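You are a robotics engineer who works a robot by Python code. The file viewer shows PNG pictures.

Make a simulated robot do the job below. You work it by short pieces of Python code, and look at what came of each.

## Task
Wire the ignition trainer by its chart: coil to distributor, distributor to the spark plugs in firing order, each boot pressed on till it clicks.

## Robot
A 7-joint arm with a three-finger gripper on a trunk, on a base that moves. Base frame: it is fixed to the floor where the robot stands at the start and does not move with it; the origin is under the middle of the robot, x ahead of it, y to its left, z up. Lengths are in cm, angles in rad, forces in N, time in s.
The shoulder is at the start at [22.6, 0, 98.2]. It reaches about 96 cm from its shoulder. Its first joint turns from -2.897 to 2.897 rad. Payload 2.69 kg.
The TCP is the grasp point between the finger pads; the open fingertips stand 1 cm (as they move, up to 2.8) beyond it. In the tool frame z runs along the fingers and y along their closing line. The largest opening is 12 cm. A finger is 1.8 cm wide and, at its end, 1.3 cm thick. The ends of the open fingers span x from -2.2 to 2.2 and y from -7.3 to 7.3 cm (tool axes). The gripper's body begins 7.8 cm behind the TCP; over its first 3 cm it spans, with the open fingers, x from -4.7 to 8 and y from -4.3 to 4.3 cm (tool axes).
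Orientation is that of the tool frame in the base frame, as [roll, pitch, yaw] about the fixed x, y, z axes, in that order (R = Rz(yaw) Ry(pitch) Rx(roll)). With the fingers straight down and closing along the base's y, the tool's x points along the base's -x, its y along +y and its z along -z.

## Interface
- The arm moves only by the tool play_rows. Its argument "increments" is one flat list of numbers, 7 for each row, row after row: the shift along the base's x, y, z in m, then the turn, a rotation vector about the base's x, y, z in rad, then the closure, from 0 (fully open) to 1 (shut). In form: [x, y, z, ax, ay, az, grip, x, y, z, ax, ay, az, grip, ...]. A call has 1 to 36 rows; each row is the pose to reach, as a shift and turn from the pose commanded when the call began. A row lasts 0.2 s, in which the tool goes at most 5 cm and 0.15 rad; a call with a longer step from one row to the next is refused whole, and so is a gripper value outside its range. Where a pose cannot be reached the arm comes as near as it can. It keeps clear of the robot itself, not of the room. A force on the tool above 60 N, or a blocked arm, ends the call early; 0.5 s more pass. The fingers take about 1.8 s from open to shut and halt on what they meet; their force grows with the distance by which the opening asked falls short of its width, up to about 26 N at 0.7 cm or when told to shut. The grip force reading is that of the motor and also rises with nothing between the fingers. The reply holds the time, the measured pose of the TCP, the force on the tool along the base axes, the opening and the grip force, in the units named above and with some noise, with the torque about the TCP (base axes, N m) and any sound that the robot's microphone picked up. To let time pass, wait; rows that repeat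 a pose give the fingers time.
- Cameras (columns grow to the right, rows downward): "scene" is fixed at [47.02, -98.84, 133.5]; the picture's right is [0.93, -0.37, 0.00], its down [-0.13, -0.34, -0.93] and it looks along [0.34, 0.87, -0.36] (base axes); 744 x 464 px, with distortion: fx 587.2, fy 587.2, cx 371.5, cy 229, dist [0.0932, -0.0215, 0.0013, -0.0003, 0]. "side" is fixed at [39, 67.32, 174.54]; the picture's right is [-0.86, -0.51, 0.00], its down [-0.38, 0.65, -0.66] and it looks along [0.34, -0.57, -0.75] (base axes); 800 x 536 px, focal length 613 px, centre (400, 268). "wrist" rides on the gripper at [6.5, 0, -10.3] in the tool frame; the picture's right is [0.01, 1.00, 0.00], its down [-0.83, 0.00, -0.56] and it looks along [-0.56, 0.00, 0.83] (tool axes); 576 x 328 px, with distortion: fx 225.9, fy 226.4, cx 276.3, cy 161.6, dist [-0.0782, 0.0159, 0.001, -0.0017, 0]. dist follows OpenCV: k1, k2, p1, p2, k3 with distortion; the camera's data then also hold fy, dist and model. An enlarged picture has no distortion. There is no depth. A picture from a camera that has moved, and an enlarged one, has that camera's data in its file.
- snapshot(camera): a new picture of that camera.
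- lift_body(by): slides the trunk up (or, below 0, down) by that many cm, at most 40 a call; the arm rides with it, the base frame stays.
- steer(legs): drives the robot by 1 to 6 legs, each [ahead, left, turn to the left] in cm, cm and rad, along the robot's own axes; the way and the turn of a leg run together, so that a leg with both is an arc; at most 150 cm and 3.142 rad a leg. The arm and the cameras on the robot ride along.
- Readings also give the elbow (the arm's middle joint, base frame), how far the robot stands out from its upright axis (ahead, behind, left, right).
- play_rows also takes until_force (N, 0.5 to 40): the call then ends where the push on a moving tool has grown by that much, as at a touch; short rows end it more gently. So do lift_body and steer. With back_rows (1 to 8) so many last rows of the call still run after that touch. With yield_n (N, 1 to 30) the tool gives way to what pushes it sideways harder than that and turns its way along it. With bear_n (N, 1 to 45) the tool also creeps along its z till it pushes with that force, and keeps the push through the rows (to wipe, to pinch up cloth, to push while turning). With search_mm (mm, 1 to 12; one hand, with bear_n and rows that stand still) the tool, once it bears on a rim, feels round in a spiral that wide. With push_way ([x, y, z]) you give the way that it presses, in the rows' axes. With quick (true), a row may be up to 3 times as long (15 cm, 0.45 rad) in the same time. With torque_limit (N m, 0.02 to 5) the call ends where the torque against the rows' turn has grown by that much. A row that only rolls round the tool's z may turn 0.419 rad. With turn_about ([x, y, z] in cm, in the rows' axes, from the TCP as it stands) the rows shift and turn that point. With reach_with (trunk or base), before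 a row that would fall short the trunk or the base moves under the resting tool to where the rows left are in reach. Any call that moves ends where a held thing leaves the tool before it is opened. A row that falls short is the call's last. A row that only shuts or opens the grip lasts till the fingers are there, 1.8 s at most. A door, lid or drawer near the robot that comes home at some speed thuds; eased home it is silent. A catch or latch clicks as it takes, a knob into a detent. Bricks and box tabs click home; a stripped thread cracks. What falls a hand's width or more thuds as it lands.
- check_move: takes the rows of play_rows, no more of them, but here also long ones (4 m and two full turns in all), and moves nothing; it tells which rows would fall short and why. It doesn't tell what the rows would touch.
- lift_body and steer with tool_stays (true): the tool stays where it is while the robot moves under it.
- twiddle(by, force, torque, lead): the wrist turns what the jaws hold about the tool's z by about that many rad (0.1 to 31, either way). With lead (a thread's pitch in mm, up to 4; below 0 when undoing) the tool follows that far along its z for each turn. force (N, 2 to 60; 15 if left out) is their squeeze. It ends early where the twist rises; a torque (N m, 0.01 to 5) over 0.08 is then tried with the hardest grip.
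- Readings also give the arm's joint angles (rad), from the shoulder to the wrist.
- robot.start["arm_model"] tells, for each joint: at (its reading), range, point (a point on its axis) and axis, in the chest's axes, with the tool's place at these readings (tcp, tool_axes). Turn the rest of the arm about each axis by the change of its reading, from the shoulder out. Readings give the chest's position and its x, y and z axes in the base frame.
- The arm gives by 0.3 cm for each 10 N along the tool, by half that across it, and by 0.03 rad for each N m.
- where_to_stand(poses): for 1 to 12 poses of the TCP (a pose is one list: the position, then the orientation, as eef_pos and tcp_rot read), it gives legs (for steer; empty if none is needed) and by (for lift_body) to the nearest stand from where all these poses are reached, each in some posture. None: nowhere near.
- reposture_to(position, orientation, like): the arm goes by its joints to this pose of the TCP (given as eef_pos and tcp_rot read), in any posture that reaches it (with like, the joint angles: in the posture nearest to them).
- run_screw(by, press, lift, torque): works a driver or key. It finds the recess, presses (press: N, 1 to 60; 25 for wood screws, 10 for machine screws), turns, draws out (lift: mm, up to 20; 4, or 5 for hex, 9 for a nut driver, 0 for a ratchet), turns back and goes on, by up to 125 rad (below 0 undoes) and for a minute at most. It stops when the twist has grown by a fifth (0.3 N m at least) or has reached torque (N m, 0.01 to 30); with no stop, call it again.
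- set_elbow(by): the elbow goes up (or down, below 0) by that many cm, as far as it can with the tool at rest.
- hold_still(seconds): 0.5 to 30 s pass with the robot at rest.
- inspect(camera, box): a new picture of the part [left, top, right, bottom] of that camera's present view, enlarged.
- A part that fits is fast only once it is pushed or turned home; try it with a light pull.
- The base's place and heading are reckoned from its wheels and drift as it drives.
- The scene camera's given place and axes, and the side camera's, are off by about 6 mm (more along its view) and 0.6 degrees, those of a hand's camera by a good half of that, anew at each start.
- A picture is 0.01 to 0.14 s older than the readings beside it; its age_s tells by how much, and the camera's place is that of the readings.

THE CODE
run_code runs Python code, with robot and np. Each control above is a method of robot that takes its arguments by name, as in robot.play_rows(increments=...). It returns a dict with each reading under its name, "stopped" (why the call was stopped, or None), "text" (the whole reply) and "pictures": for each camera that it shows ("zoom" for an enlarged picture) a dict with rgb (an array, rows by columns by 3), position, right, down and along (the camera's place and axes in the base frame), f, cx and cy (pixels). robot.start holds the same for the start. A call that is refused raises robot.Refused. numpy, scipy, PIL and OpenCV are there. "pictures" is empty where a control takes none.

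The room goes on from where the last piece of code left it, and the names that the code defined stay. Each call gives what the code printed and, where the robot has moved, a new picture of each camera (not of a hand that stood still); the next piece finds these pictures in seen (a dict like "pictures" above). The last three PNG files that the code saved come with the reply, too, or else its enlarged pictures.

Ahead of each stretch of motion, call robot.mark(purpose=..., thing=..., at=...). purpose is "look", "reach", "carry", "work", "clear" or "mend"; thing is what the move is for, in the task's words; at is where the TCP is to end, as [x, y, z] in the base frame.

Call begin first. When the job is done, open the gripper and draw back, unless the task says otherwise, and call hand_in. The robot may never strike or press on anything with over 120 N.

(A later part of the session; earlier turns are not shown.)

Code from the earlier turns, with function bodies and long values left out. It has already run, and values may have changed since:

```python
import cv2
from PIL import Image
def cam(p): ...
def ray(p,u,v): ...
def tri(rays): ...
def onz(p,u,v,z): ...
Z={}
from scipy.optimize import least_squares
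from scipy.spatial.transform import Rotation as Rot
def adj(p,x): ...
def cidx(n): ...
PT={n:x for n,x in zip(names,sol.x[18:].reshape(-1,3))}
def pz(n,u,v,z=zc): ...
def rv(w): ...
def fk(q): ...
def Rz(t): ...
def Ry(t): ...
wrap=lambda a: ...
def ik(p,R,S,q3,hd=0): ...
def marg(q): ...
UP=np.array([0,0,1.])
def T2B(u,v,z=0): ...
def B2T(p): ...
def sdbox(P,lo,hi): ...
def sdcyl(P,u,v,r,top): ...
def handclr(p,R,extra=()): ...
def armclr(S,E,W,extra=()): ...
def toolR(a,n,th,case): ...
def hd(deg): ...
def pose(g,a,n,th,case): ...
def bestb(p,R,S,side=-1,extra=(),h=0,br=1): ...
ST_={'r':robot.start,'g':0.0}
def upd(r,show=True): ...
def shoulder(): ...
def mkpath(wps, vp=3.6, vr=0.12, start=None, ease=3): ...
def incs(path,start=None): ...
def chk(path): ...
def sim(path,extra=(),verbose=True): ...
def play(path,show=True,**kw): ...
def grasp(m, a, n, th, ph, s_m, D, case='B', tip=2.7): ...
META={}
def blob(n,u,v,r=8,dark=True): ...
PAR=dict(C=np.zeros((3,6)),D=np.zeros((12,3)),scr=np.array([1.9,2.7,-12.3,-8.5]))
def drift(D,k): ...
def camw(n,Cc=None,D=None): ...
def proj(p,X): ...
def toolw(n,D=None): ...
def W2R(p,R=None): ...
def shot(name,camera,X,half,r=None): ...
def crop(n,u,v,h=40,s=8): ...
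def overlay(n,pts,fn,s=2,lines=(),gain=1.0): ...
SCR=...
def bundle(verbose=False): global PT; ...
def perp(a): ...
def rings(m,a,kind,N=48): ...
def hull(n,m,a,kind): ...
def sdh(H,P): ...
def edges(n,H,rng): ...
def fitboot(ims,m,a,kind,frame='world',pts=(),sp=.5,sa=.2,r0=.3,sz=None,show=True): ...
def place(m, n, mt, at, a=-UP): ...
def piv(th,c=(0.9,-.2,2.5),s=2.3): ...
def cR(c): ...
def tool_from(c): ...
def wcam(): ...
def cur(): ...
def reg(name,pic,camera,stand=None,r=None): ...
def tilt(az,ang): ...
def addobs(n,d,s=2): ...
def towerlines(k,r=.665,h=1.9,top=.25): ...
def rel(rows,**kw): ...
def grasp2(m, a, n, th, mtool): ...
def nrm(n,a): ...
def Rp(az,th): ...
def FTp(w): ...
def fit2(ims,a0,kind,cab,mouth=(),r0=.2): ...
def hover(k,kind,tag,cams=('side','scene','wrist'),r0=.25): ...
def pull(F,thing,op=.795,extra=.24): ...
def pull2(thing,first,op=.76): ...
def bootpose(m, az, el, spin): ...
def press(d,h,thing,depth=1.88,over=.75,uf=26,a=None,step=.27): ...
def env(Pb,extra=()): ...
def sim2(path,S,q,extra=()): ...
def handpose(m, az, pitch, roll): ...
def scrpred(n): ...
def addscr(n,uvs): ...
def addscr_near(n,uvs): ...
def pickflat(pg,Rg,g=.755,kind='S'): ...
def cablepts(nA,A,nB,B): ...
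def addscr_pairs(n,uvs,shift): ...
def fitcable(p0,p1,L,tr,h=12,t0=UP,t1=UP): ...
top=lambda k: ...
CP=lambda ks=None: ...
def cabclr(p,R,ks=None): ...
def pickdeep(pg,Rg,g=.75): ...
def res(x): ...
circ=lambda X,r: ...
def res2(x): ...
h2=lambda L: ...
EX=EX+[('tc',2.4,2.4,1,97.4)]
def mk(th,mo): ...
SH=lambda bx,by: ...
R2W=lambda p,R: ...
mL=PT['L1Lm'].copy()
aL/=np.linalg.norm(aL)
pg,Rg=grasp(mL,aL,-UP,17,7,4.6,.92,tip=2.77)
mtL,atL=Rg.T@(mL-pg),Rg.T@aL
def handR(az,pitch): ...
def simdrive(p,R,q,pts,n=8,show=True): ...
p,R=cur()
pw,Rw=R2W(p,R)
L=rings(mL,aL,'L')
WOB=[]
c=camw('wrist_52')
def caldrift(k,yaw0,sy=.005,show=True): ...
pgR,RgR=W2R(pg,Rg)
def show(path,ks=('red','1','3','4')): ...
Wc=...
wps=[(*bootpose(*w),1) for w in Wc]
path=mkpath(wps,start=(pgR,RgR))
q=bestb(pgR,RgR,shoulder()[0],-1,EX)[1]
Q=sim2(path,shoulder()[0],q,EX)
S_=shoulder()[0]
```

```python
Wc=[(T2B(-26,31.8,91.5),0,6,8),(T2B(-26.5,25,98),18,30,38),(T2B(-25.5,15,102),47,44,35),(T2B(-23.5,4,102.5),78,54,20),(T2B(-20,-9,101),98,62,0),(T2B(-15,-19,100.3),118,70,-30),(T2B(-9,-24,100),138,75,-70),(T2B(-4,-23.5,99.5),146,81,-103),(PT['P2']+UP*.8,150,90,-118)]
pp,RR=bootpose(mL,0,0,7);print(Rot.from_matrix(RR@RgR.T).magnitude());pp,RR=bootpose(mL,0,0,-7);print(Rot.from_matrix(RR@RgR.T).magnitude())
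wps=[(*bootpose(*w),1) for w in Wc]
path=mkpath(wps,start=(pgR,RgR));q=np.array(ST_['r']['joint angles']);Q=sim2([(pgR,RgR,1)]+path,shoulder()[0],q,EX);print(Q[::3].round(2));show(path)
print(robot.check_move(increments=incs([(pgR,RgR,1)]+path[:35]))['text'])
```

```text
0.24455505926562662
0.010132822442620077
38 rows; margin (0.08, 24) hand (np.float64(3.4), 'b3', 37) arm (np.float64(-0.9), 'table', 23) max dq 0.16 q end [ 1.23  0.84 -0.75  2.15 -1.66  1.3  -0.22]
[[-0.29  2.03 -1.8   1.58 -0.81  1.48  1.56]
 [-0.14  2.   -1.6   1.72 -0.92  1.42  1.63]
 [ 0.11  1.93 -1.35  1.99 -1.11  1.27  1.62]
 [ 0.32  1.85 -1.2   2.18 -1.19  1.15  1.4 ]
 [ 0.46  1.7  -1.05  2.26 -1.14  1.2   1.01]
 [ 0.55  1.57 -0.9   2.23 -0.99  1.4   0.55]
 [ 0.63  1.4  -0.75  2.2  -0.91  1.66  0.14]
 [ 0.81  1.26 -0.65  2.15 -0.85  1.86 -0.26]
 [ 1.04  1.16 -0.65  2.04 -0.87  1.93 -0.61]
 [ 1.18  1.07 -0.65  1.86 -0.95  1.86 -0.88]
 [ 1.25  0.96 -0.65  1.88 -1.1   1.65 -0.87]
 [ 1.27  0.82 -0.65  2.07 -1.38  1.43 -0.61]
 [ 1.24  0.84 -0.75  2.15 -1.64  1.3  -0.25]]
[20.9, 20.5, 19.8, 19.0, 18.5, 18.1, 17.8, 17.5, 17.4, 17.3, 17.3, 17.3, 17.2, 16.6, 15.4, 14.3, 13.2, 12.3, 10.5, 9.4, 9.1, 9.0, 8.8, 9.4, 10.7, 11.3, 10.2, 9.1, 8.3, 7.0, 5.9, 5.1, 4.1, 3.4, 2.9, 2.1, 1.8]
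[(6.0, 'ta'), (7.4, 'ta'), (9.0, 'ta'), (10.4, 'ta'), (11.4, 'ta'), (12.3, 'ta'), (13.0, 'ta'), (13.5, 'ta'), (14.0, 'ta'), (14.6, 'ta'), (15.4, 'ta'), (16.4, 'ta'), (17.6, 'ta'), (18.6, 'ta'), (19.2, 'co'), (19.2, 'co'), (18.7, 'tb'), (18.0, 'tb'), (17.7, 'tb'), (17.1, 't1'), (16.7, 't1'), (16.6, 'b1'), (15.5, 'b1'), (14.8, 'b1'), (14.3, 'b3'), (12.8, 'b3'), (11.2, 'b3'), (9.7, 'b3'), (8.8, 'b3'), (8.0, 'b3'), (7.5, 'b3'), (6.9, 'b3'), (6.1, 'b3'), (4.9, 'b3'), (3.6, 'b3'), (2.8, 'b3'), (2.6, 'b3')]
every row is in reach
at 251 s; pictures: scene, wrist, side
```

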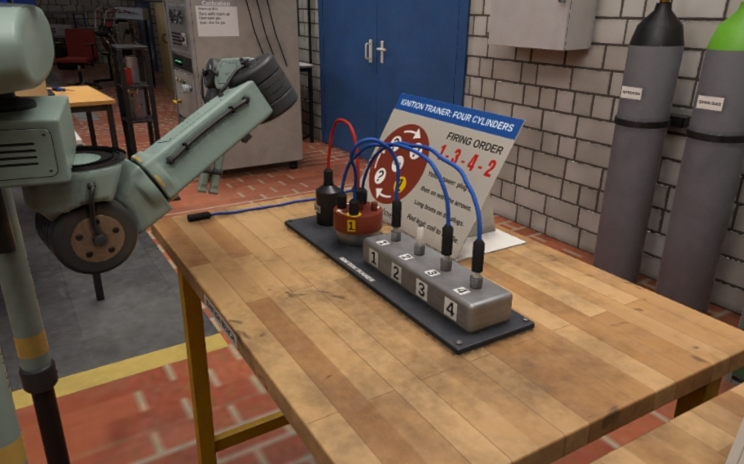

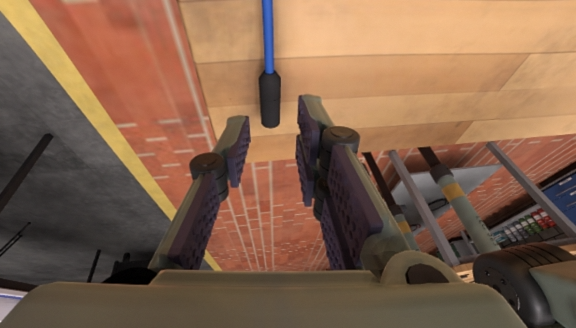

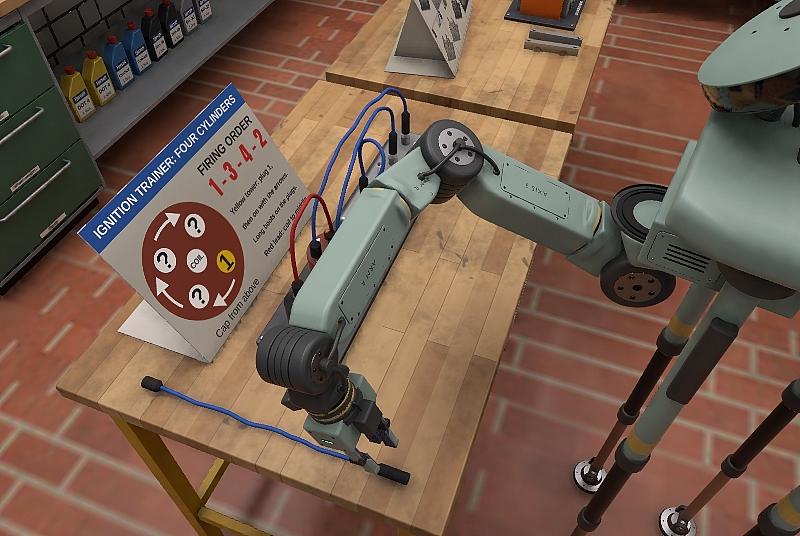

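```python
def simE(path,q=None,every=3):
    Q=sim(path,EX) if q is None else sim2(path,shoulder()[0],q,EX);S,h=shoulder();o=[]
    for (p_,R_,g),qq in zip(path,Q):
        E=min(ik(p_,R_,S,qq[2],h),key=lambda t:np.abs(t[0]-qq).sum())[1];o.append(np.r_[qq,marg(qq),E,armclr(S,E,p_-23.5*R_[:,2],EX)[0]])
    print(np.array(o)[::every].round(2));return Q
Wc=[(T2B(-26,31.8,91.5),0,6,3),(T2B(-26.5,25,98.5),18,28,25),(T2B(-25.5,15,103),47,40,20),(T2B(-23,4,104.5),78,48,4),(T2B(-19,-9,104),98,57,-16),(T2B(-14,-19,102.5),118,67,-44),(T2B(-8.5,-23.5,100.8),138,75,-76),(T2B(-4,-23.2,99.7),146,81,-103),(PT['P2']+UP*.8,150,90,-118)]
wps=[(*bootpose(*w),1) for w in Wc]
path=mkpath(wps,start=(pgR,RgR));Q=simE([(pgR,RgR,1)]+path,q,2);show(path)
print(robot.check_move(increments=incs([(pgR,RgR,1)]+path[:35]))['text'])
```

```text
34 rows; margin (0.12, 4) hand (np.float64(3.4), 'b3', 33) arm (np.float64(0.0), 'table', 33) max dq 0.17 q end [ 1.19  0.81 -0.7   2.15 -1.68  1.34 -0.23]
[[ -0.29   2.03  -1.8    1.58  -0.81   1.48   1.56   0.14  68.9    3.81 117.61  17.6 ]
 [ -0.23   2.03  -1.7    1.64  -0.86   1.47   1.6    0.14  69.47   1.72 117.99  17.7 ]
 [ -0.06   2.04  -1.5    1.81  -0.97   1.38   1.65   0.12  70.23  -3.72 119.02  18.1 ]
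 [  0.1    1.96  -1.3    1.99  -1.12   1.35   1.62   0.2   71.5   -8.82 117.09  17.  ]
 [  0.22   1.87  -1.15   2.12  -1.2    1.36   1.48   0.29  72.13 -13.19 114.68  15.9 ]
 [  0.36   1.87  -1.05   2.2   -1.14   1.32   1.22   0.29  70.94 -18.19 114.93  17.  ]
 [  0.52   1.86  -0.95   2.22  -1.02   1.35   0.88   0.3   68.97 -23.27 114.89  17.4 ]
 [  0.62   1.79  -0.85   2.24  -0.96   1.45   0.57   0.33  67.76 -27.07 112.48  16.9 ]
 [  0.74   1.68  -0.75   2.25  -0.92   1.57   0.25   0.32  65.91 -31.05 108.84  15.3 ]
 [  0.86   1.51  -0.65   2.25  -0.93   1.7   -0.03   0.3   63.19 -34.79 102.92   9.4 ]
 [  1.     1.36  -0.6    2.22  -0.95   1.77  -0.28   0.24  58.9  -37.86  97.64   4.8 ]
 [  1.14   1.23  -0.6    2.15  -0.98   1.78  -0.54   0.23  54.21 -39.6   93.1    3.8 ]
 [  1.22   1.09  -0.6    2.04  -1.03   1.76  -0.73   0.25  51.28 -39.14  88.31   4.4 ]
 [  1.23   0.96  -0.6    1.94  -1.12   1.67  -0.81   0.34  50.24 -37.37  84.24   3.9 ]
 [  1.23   0.84  -0.6    2.02  -1.29   1.52  -0.7    0.48  49.43 -35.17  80.71   1.9 ]
 [  1.23   0.8   -0.65   2.12  -1.5    1.4   -0.47   0.45  49.23 -34.05  79.3    1.2 ]
 [  1.2    0.81  -0.7    2.15  -1.66   1.34  -0.25   0.41  50.36 -33.9   79.7    0.3 ]]
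[21.0, 20.5, 20.0, 19.5, 19.3, 19.1, 19.0, 19.1, 19.2, 19.4, 19.5, 19.6, 19.4, 19.3, 18.4, 16.3, 14.2, 12.7, 11.0, 10.1, 9.8, 9.1, 9.3, 10.2, 10.3, 8.2, 6.5, 5.3, 4.3, 3.5, 2.9, 2.1, 1.8]
[(6.2, 'ta'), (8.0, 'ta'), (10.2, 'ta'), (11.9, 'ta'), (13.2, 'ta'), (14.3, 'ta'), (15.1, 'ta'), (15.9, 'ta'), (16.9, 'ta'), (18.1, 'ta'), (19.4, 'ta'), (20.6, 'ta'), (20.9, 'co'), (21.2, 'co'), (21.2, 'tb'), (20.7, 'tb'), (20.4, 'tb'), (19.8, 't1'), (19.6, 't1'), (19.1, 'b1'), (17.9, 'b1'), (17.2, 'b1'), (17.0, 'b1'), (14.5, 'b3'), (11.8, 'b3'), (9.6, 'b3'), (8.2, 'b3'), (7.2, 'b3'), (6.2, 'b3'), (4.9, 'b3'), (3.6, 'b3'), (2.8, 'b3'), (2.6, 'b3')]
every row is in reach
at 251 s; pictures: scene, wrist, side
```

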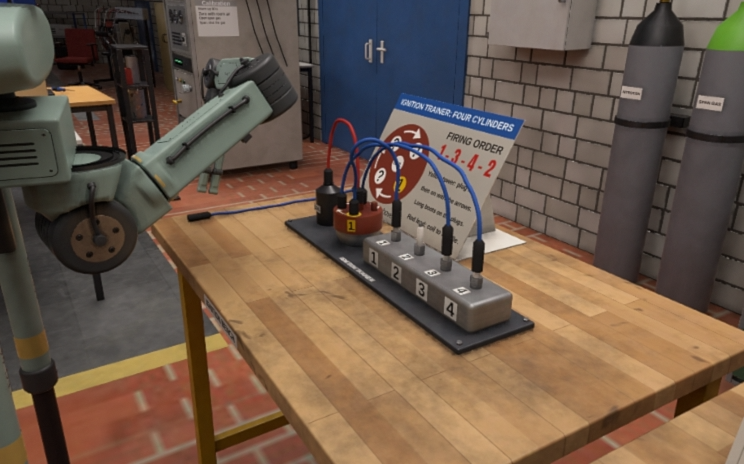

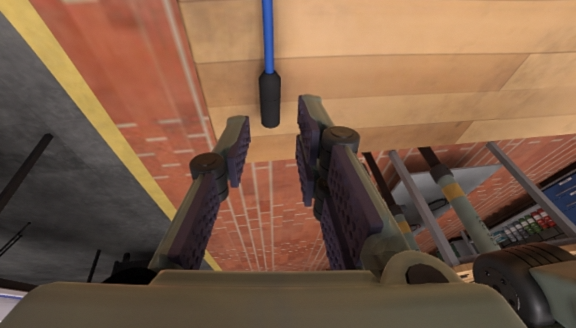

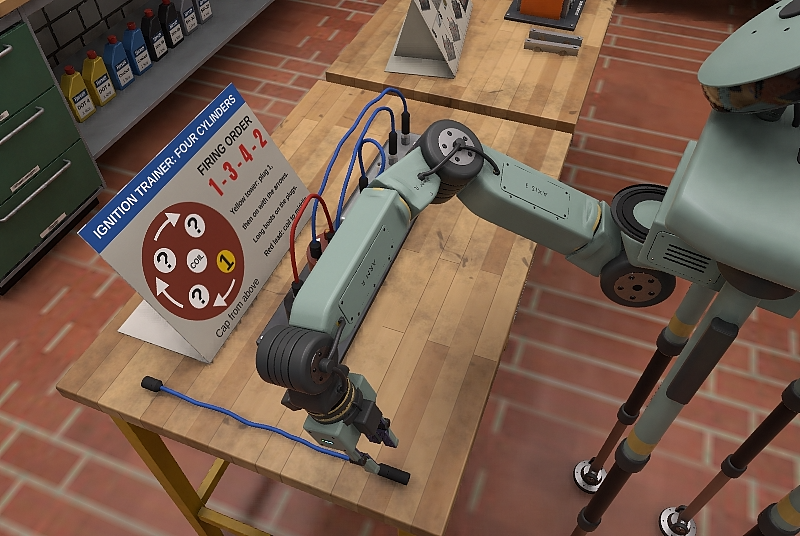

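```python
robot.mark(purpose='reach',thing='long boot of the plug 2 lead',at=[float(x) for x in pgR])
g=.755
path=mkpath([(pgR-RgR[:,2]*3,RgR,g),(pgR+UP*1.0,RgR,g),(pgR,RgR,g)],vp=1.5,vr=.06,ease=2)
r=play(path+[path[-1]]);p,R=cur();e=pgR-p;print('err',e.round(2),R.T@e)
if np.linalg.norm(e)<.4 and abs(r['ft_force'][2])<7:
    e[2]=np.clip(e[2],-.15,.05) if r['ft_force'][2]<1.5 else 0
    if r['ft_force'][2]>1.5:e*=.5
    r=rel([(e,g),(e,.83),(e,1),(e,1),(e,1)])
shot('wrist_53','wrist',mL-aL*3,70);shot('side_53','side',mL-aL*3,66);shot('scene_53','scene',mL-aL*3,62)
m,a=fitboot(['wrist_53','side_53','scene_53'],mL,aL,'L');pw,Rw=toolw('side_53');print((Rw.T@(m-pw)).round(2),(Rw.T@a).round(3),mtL.round(2),atL.round(3))
```

```text
{'clock': 252.2, 'stopped': None, 'eef_pos': [59.38, 35.37, 89.28], 'tcp_rot': [3.014, 0.294, 0.129], 'ft_force': [0.4, -0.5, 0.1], 'moment': [-0.02, 0.02, -0.01], 'width': 2.95, 'finger_force': 0.1, 'joint angles': [-0.274, 1.932, -1.698, 1.574, -0.904, 1.557, 1.623], 'elbow': [70.06, 3.62, 114.77]}
  >> ["joints allow a turn about the tool's z of: [1.571, -4.712]"]
err [-0.07 -0.14  0.01] [-0.08671892  0.1223889   0.0312579 ]
{'clock': 253.7, 'stopped': None, 'eef_pos': [59.15, 35.41, 89.35], 'tcp_rot': [3.014, 0.294, 0.129], 'ft_force': [0.1, -0.5, 0.1], 'moment': [-0.01, 0.02, -0.01], 'width': 1.69, 'finger_force': 26.2, 'joint angles': [-0.269, 1.934, -1.696, 1.583, -0.904, 1.555, 1.625], 'elbow': [70.27, 3.23, 114.82]}
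  >> ['mean force: [0.06, 0.21, 0.06]', "joints allow a turn about the tool's z of: [1.396, -4.712]"]
   wrist_53 3 edge pts, rms cm 0.027
   side_53 34 edge pts, rms cm 0.019
   scene_53 30 edge pts, rms cm 0.021
  mouth [56.52 35.33 86.75] axis [-0.986 -0.168 -0.005]
[-2.35  0.11  3.51] [-0.955 -0.005  0.297] [-2.47 -0.    3.24] [-0.956  0.     0.292]
at 254 s; pictures: scene, wrist, side, fit.png
```

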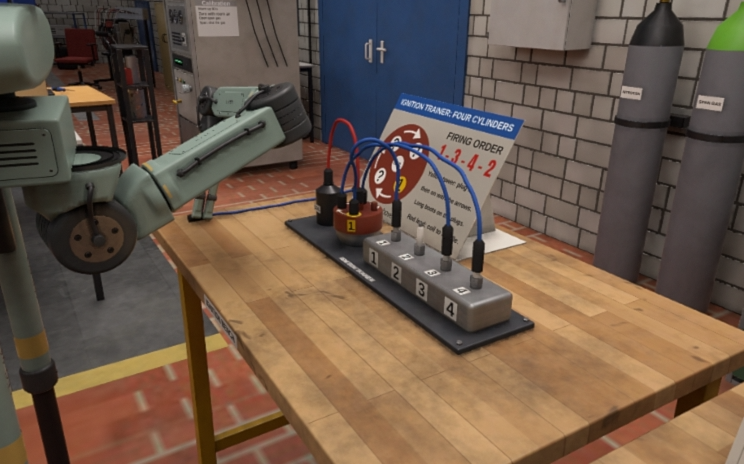

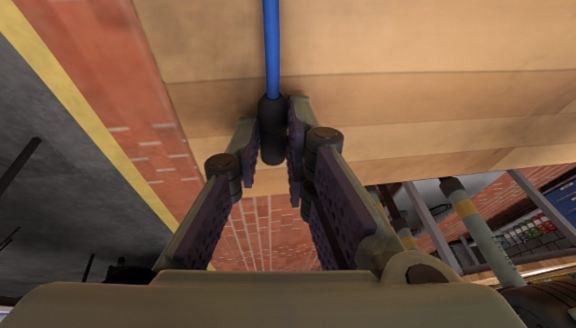

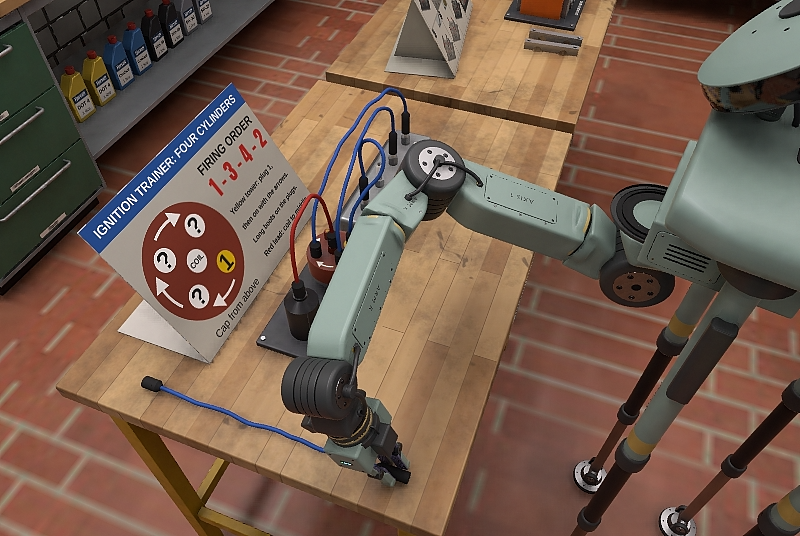

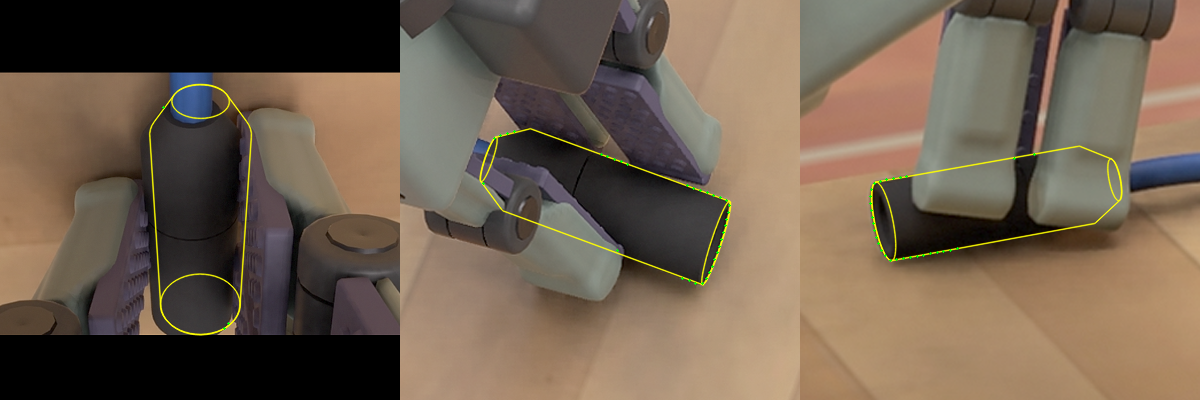

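```python
names=[n for n in Z if n.startswith('wrist') and n in META]
cand=[]
for n in names:
    pw,Rw=toolw(n);d=min(np.linalg.norm(pw-PT[k]) for k in('P1','P3','P4'))
    if d<8:cand.append(n)
print(cand)
def canon(n):
    # resample a wrist picture into a fixed virtual view in the tool frame
    pw,Rw=toolw(n);c=camw(n);ys,xs=np.mgrid[0:420,0:300]
    o=Rw.T@(c['position']-pw);fw=np.array([-.5,0,.866]);rt=np.array([0,1.,0]);dn=np.array([-.866,0,-.5])
    D_=fw+((xs-150)/900)[...,None]*rt+((ys-290)/900)[...,None]*dn
    uv=proj(c,c['position']+(D_.reshape(-1,3)@Rw.T)*14).reshape(420,300,2).astype(np.float32)
    return cv2.remap((255*(Z[n]['rgb']/255.)**.6).astype(np.uint8),uv[...,0],uv[...,1],cv2.INTER_CUBIC)
Image.fromarray(np.concatenate([canon(n) for n in cand[-4:]+['wrist_53']],1)).save('a.png')
```

```text
['wrist_24', 'wrist_24f', 'wrist_24b', 'wrist_25', 'wrist_26', 'wrist_26p', 'wrist_38', 'wrist_42']
at 254 s; pictures: a.png
```

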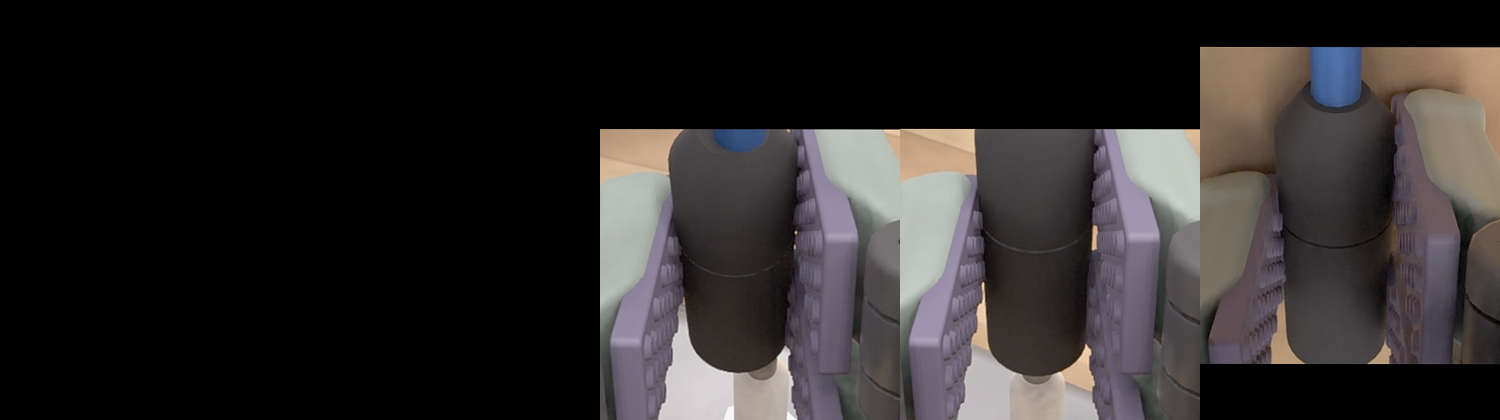

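```python
mt=np.array([-2.4,0,3.42]);at=atL.copy()
wps=[(*bootpose(*w),1) for w in Wc[:5]]
path=mkpath(wps,vp=3.2,vr=.11);Q=simE(path,None,4)
robot.mark(purpose='carry',thing='long boot of the plug 2 lead to plug 2',at=[float(x) for x in bootpose(*Wc[-1])[0]])
r=play(path)
```

```text
24 rows; margin (0.22, 23) hand (np.float64(6.3), 'table', 0) arm (np.float64(4.1), 'table', 23) max dq 0.16 q end [ 1.07  1.31 -0.6   2.2  -0.95  1.78 -0.39]
[[ -0.25   1.91  -1.65   1.6   -0.94   1.57   1.65   0.26  70.69   3.12 114.04  14.3 ]
 [ -0.01   1.91  -1.35   1.88  -1.12   1.46   1.7    0.25  72.11  -5.03 115.17  15.1 ]
 [  0.28   1.93  -1.15   2.15  -1.15   1.3    1.41   0.24  71.2  -14.94 116.29  17.3 ]
 [  0.55   1.88  -0.95   2.23  -0.99   1.33   0.84   0.28  68.37 -24.02 115.42  17.7 ]
 [  0.71   1.67  -0.75   2.24  -0.93   1.59   0.29   0.32  66.64 -30.21 108.59  15.1 ]
 [  0.96   1.39  -0.6    2.24  -0.94   1.76  -0.2    0.24  60.32 -36.97  98.72   5.4 ]]
{'clock': 258.9, 'stopped': None, 'eef_pos': [68.91, -5.29, 108.09], 'tcp_rot': [2.946, -0.703, 1.763], 'ft_force': [-0.6, 0.4, -0.7], 'moment': [-0.06, -0.03, -0.05], 'width': 1.69, 'finger_force': 26.1, 'joint angles': [1.101, 1.337, -0.632, 2.194, -0.934, 1.745, -0.41], 'elbow': [55.95, -39.36, 97.18]}
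  >> ["joints allow a turn about the tool's z of: [2.793, -2.618]"]
at 259 s; pictures: scene, wrist, side
```

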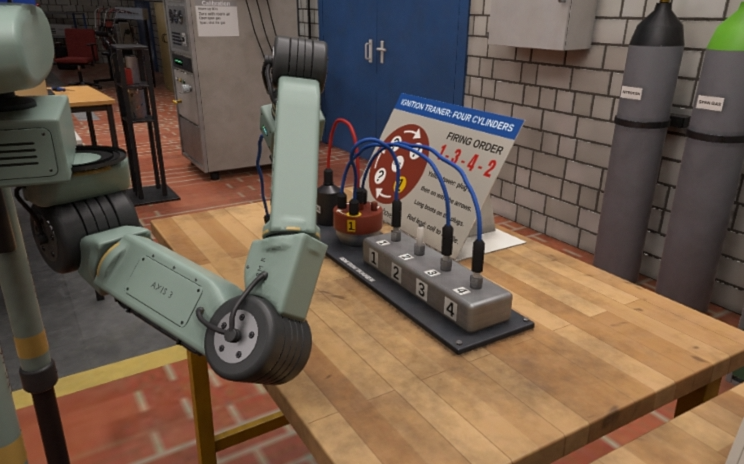

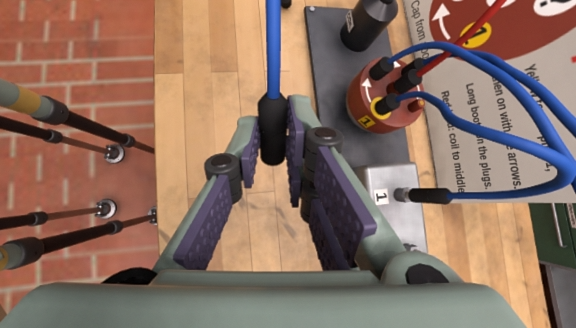

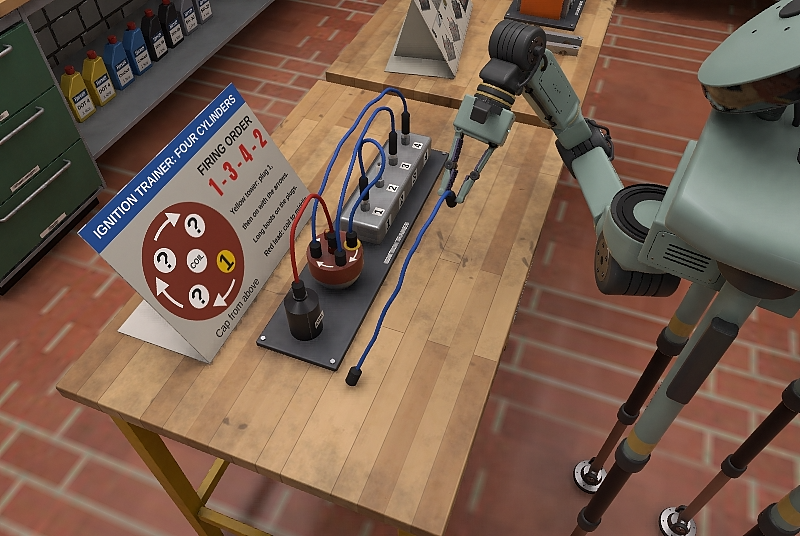

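```python
p,R=cur();pw,Rw=R2W(p,R)
shot('side_54','side',T2B(-14,7,98),150);shot('scene_54','scene',T2B(-14,7,98),80)
overlay('side_54',[x for s,x in scrpred('side_54')],'a.png');overlay('scene_54',[],'b.png')
reg('side_54f',seen['side'],'side');print(B2T(pz('side_54f',352,381,87)))
Wc2=[(T2B(-19,-17.5,104),120,60,-42),(T2B(-14.5,-24,102.5),138,65,-72),(T2B(-8,-25,100.7),152,72,-102),(T2B(-3.5,-23,99.7),158,80,-120),(PT['P2']+UP*.8,158,90,-126)]
wps=[(*bootpose(*w),1) for w in Wc2]
path=mkpath(wps,vp=3.2,vr=.11)
S,h=shoulder();q0=np.array(ST_['r']['joint angles'])
for q3 in(-.632,-.85,-1.0):
    qq,E=min(ik(p,R,S,q3,h),key=lambda t:np.abs(t[0]-q0).sum());print('start',qq.round(2),E.round(1));simE(path,qq,3)
show(path)
```

```text
[-11.78830421  19.99401423  87.        ]
start [ 1.1   1.33 -0.63  2.2  -0.94  1.74 -0.41] [ 56.  -39.7  96.8]
16 rows; margin (0.27, 0) hand (np.float64(3.5), 'b3', 15) arm (np.float64(0.5), 'table', 15) max dq 0.15 q end [ 1.21  0.83 -0.73  2.16 -1.67  1.32 -0.22]
[[  1.12   1.33  -0.63   2.2   -0.94   1.74  -0.43   0.27  55.4  -39.96  96.53   5.5 ]
 [  1.33   1.22  -0.63   2.16  -0.9    1.72  -0.74   0.28  48.3  -41.95  92.64   8.9 ]
 [  1.4    1.01  -0.63   2.04  -1.     1.67  -0.93   0.34  45.36 -39.81  85.6    9.  ]
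 [  1.35   0.82  -0.63   2.07  -1.23   1.49  -0.81   0.5   46.27 -35.76  79.94   4.5 ]
 [  1.31   0.78  -0.73   2.18  -1.53   1.3   -0.44   0.39  47.34 -34.36  78.72   2.4 ]
 [  1.21   0.83  -0.73   2.16  -1.67   1.32  -0.22   0.41  50.1  -34.44  80.04   0.6 ]]
start [ 1.37  1.58 -0.85  2.2  -0.76  1.47 -0.65] [ 47.7 -43.4 105.1]
16 rows; margin (0.36, 0) hand (np.float64(3.5), 'b3', 15) arm (np.float64(9.6), 'table', 11) max dq 0.18 q end [ 1.53  1.2  -1.15  2.16 -1.41  0.87 -0.24]
[[  1.38   1.57  -0.85   2.2   -0.76   1.47  -0.66   0.36  47.15 -43.59 104.81  17.5 ]
 [  1.55   1.42  -0.85   2.16  -0.75   1.5   -0.94   0.41  41.16 -44.49  99.26  18.6 ]
 [  1.58   1.15  -0.85   2.04  -0.87   1.49  -1.05   0.51  40.19 -42.45  89.93  13.7 ]
 [  1.63   1.06  -1.     2.07  -0.99   1.19  -0.96   0.5   38.99 -41.07  86.59  10.5 ]
 [  1.62   1.14  -1.15   2.18  -1.25   0.87  -0.53   0.39  39.42 -41.98  88.64   9.9 ]
 [  1.53   1.2   -1.15   2.16  -1.41   0.87  -0.24   0.41  42.57 -42.52  90.7    9.7 ]]
start [ 1.59  1.87 -1.    2.2  -0.52  1.26 -0.94] [ 40.4 -42.5 114.7]
16 rows; margin (0.31, 0) hand (np.float64(3.5), 'b3', 15) arm (np.float64(14.4), 'table', 10) max dq 0.16 q end [ 1.67  1.69 -1.45  2.16 -0.81  0.4  -0.62]
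[[  1.6    1.85  -1.     2.2   -0.52   1.26  -0.95   0.31  39.98 -42.72 114.27  18.9 ]
 [  1.71   1.63  -1.     2.16  -0.57   1.34  -1.15   0.41  35.81 -44.43 106.4   18.9 ]
 [  1.77   1.41  -1.1    2.04  -0.63   1.28  -1.29   0.53  34.02 -44.24  98.42  18.9 ]
 [  1.78   1.36  -1.25   2.07  -0.67   0.95  -1.21   0.5   33.84 -43.84  95.9   15.1 ]
 [  1.75   1.53  -1.4    2.18  -0.76   0.51  -0.88   0.39  35.05 -44.57 101.68  15.3 ]
 [  1.67   1.69  -1.45   2.16  -0.81   0.4   -0.62   0.41  38.   -44.41 107.28  17.5 ]]
[10.1, 10.5, 11.1, 12.4, 13.8, 14.8, 13.3, 11.4, 9.3, 7.3, 5.6, 4.3, 3.6, 3.1, 2.2, 1.9]
[(18.2, 'b1'), (18.5, 'b1'), (19.2, 'b1'), (20.4, 'b1'), (19.3, 'b3'), (17.6, 'b3'), (15.8, 'b3'), (14.1, 'b3'), (12.1, 'b3'), (10.4, 'b3'), (8.8, 'b3'), (7.0, 'b3'), (5.2, 'b3'), (3.7, 'b3'), (2.9, 'b3'), (2.7, 'b3')]
at 259 s; pictures: a.png, b.png
```

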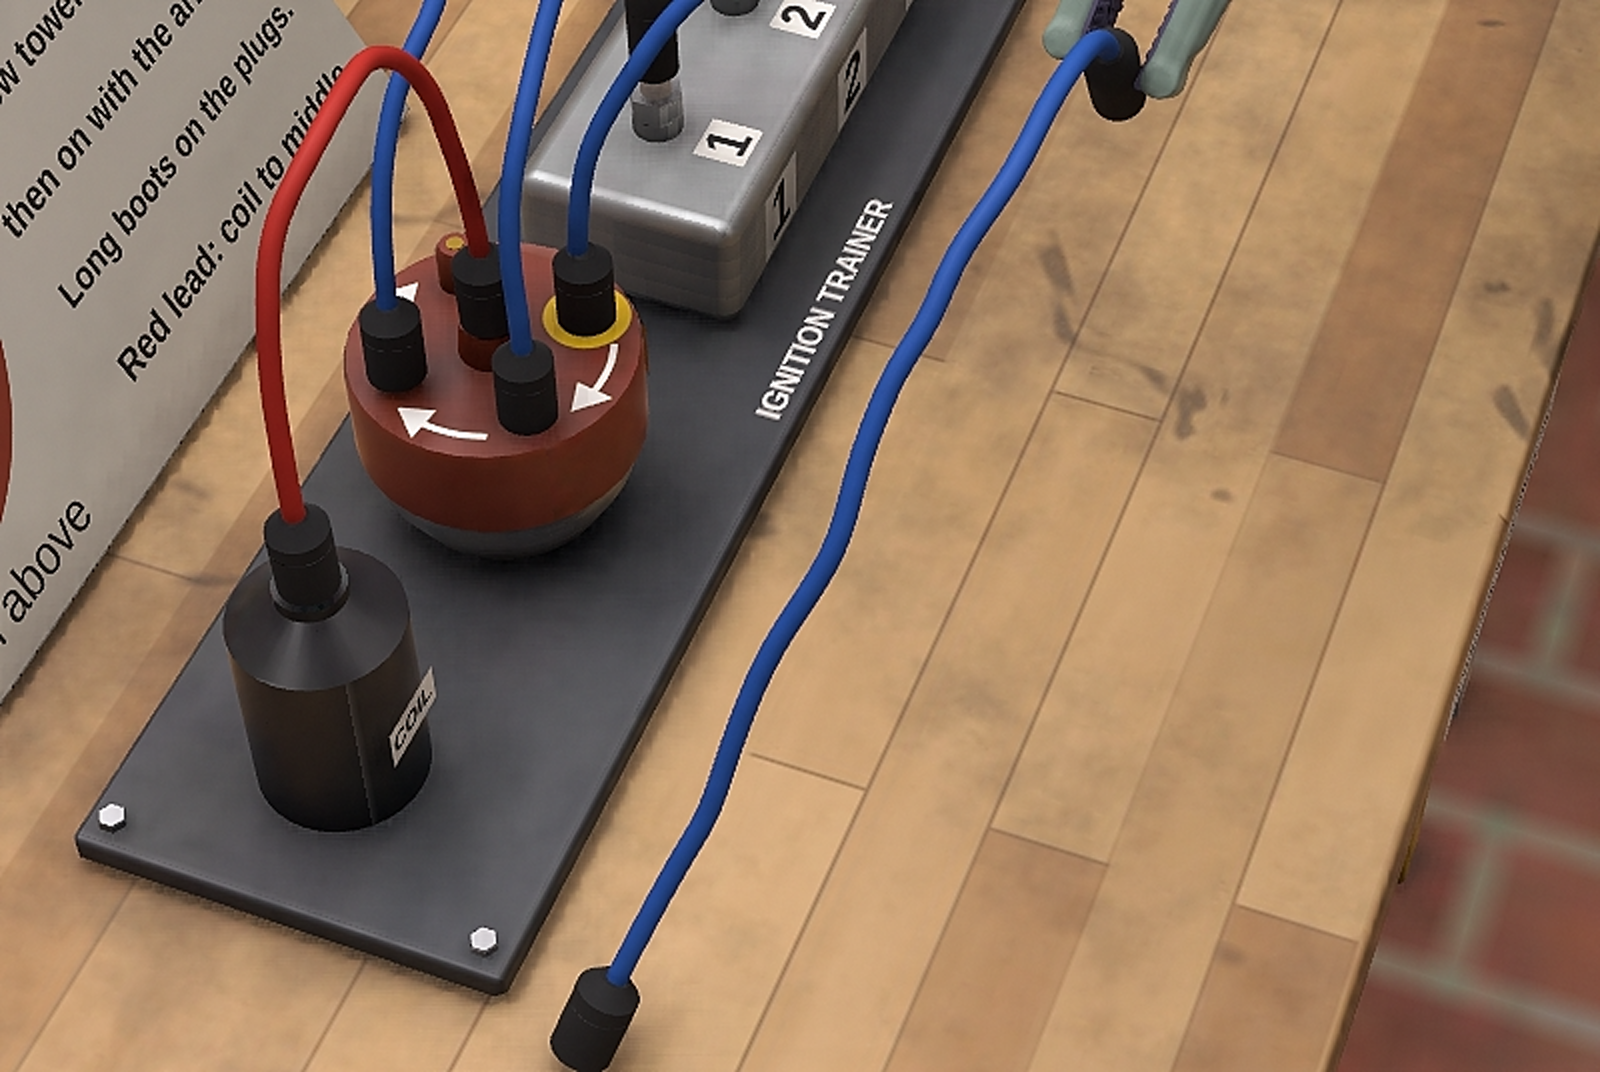

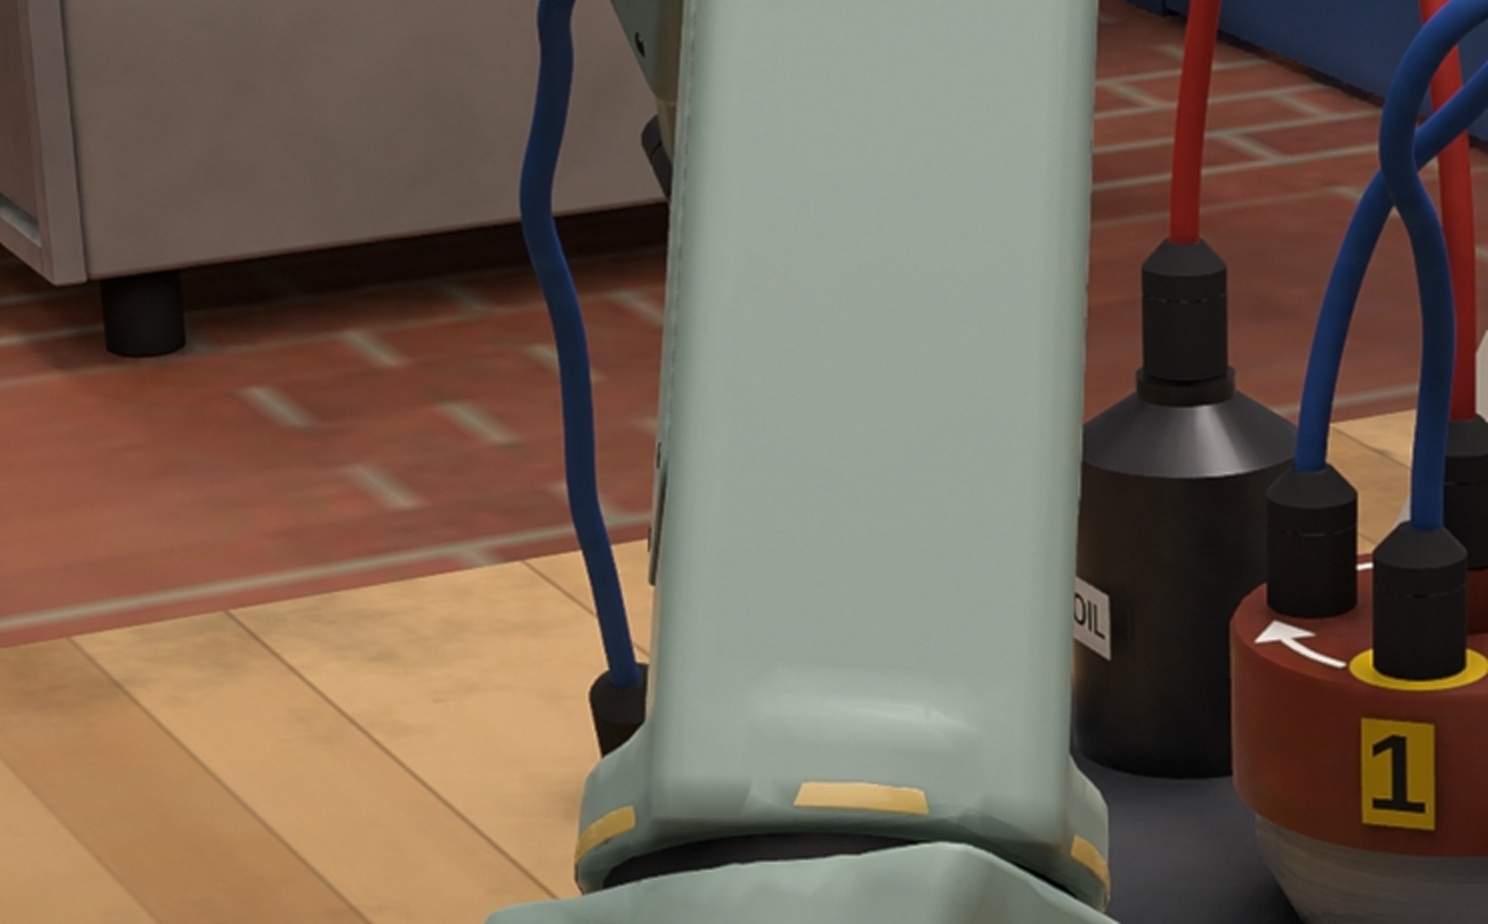

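```python
Wc2=[(T2B(-18,-16,106.5),120,57,-42),(T2B(-13,-22.5,105.5),140,59,-78),(T2B(-8,-24.6,101.5),148,68,-102),(T2B(-3.5,-23,99.7),150,79,-114),(PT['P2']+UP*.8,150,90,-118)]
wps=[(*bootpose(*w),1) for w in Wc2]
r=upd(robot.set_elbow(by=7))
path=mkpath(wps[:3],vp=2.8,vr=.1);Q=simE(path,None,3);print(chk(path))
simE(mkpath(wps[3:],start=wps[2][:2]),Q[-1],3)
r=play(path)
```

```text
{'clock': 260.2, 'stopped': None, 'eef_pos': [69.01, -5.37, 108.13], 'tcp_rot': [2.942, -0.707, 1.765], 'ft_force': [0.3, -0.1, -1.2], 'moment': [-0.05, 0.0, -0.04], 'width': 1.69, 'finger_force': 25.8, 'joint angles': [1.321, 1.518, -0.81, 2.199, -0.801, 1.525, -0.597], 'elbow': [49.51, -42.93, 103.14]}
13 rows; margin (0.37, 0) hand (np.float64(11.9), 'b3', 12) arm (np.float64(7.7), 'table', 12) max dq 0.09 q end [ 1.51  0.87 -0.81  2.16 -1.23  1.28 -0.82]
[[  1.33   1.52  -0.81   2.2   -0.8    1.52  -0.62   0.37  48.95 -43.22 103.23  15.1 ]
 [  1.4    1.38  -0.71   2.14  -0.83   1.59  -0.8    0.42  46.24 -43.7   98.44  13.8 ]
 [  1.48   1.16  -0.71   2.11  -0.94   1.5   -0.98   0.46  43.33 -42.43  90.69  13.1 ]
 [  1.5    0.97  -0.76   2.13  -1.12   1.36  -0.9    0.43  42.54 -39.51  84.2    9.5 ]
 [  1.51   0.87  -0.81   2.16  -1.23   1.28  -0.82   0.41  42.25 -37.54  81.18   7.7 ]]
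['every row is in reach']
7 rows; margin (0.36, 2) hand (np.float64(3.5), 'b3', 6) arm (np.float64(3.6), 'table', 6) max dq 0.16 q end [ 1.36  0.94 -0.91  2.16 -1.59  1.16 -0.21]
[[  1.51   0.86  -0.81   2.17  -1.26   1.28  -0.79   0.4   42.45 -37.36  80.98   7.4 ]
 [  1.46   0.88  -0.91   2.21  -1.49   1.14  -0.44   0.36  43.98 -37.39  81.35   5.6 ]
 [  1.36   0.94  -0.91   2.16  -1.59   1.16  -0.21   0.41  47.16 -37.88  83.17   3.7 ]]
{'clock': 263.0, 'stopped': None, 'eef_pos': [80.23, -20.24, 104.32], 'tcp_rot': [2.074, -1.141, 1.978], 'ft_force': [0.4, 0.0, 0.3], 'moment': [0.01, -0.07, 0.05], 'width': 1.69, 'finger_force': 26.0, 'joint angles': [1.536, 0.897, -0.834, 2.15, -1.206, 1.264, -0.831], 'elbow': [41.51, -38.16, 81.84]}
  >> ["joints allow a turn about the tool's z of: [5.061, -2.269]"]
at 263 s; pictures: scene, wrist, side
```

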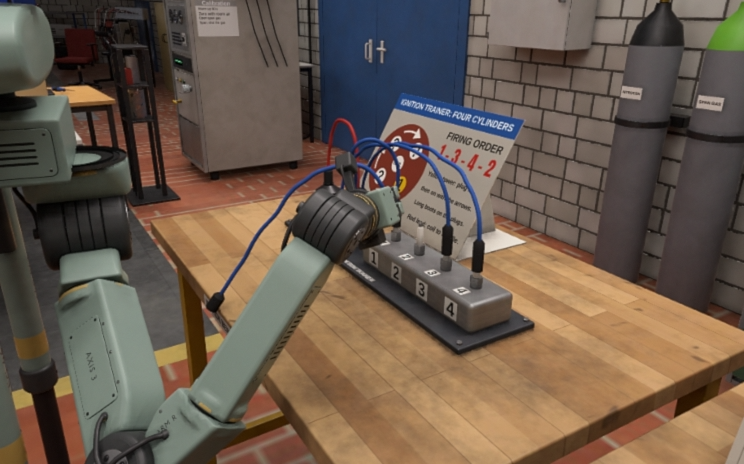

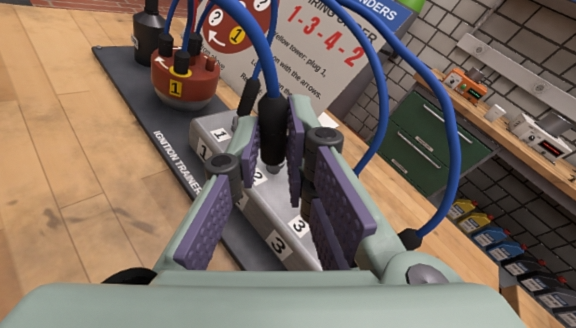

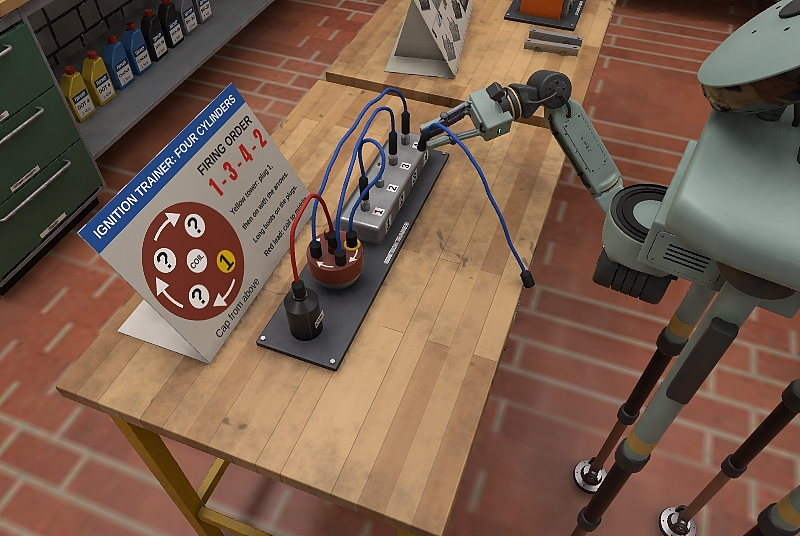

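```python
reg('side_55f',seen['side'],'side');reg('scene_55f',seen['scene'],'scene')
X,e=tri([ray(camw('side_55f'),528,280),ray(camw('scene_55f'),215,303)]);print(B2T(X),e)
shot('side_55','side',X,50);shot('scene_55','scene',X,50)
p,R=cur();pw,Rw=R2W(p,R);shot('side_55h','side',pw-Rw[:,2]*4,70);shot('wrist_55','wrist',pw+Rw@mt-Rw@at*2,80)
overlay('side_55',[X],'a.png',s=1);overlay('scene_55',[X],'b.png',s=1)
overlay('side_55h',[x for s,x in scrpred('side_55h')],'c.png',lines=rings(pw+Rw@mt,Rw@at,'L'))
```

```text
[-33.90644433 -11.54393575  87.18877858] [np.float64(0.04435494976374536), np.float64(0.04435494976374698)]
at 273 s; pictures: a.png, b.png, c.png
```

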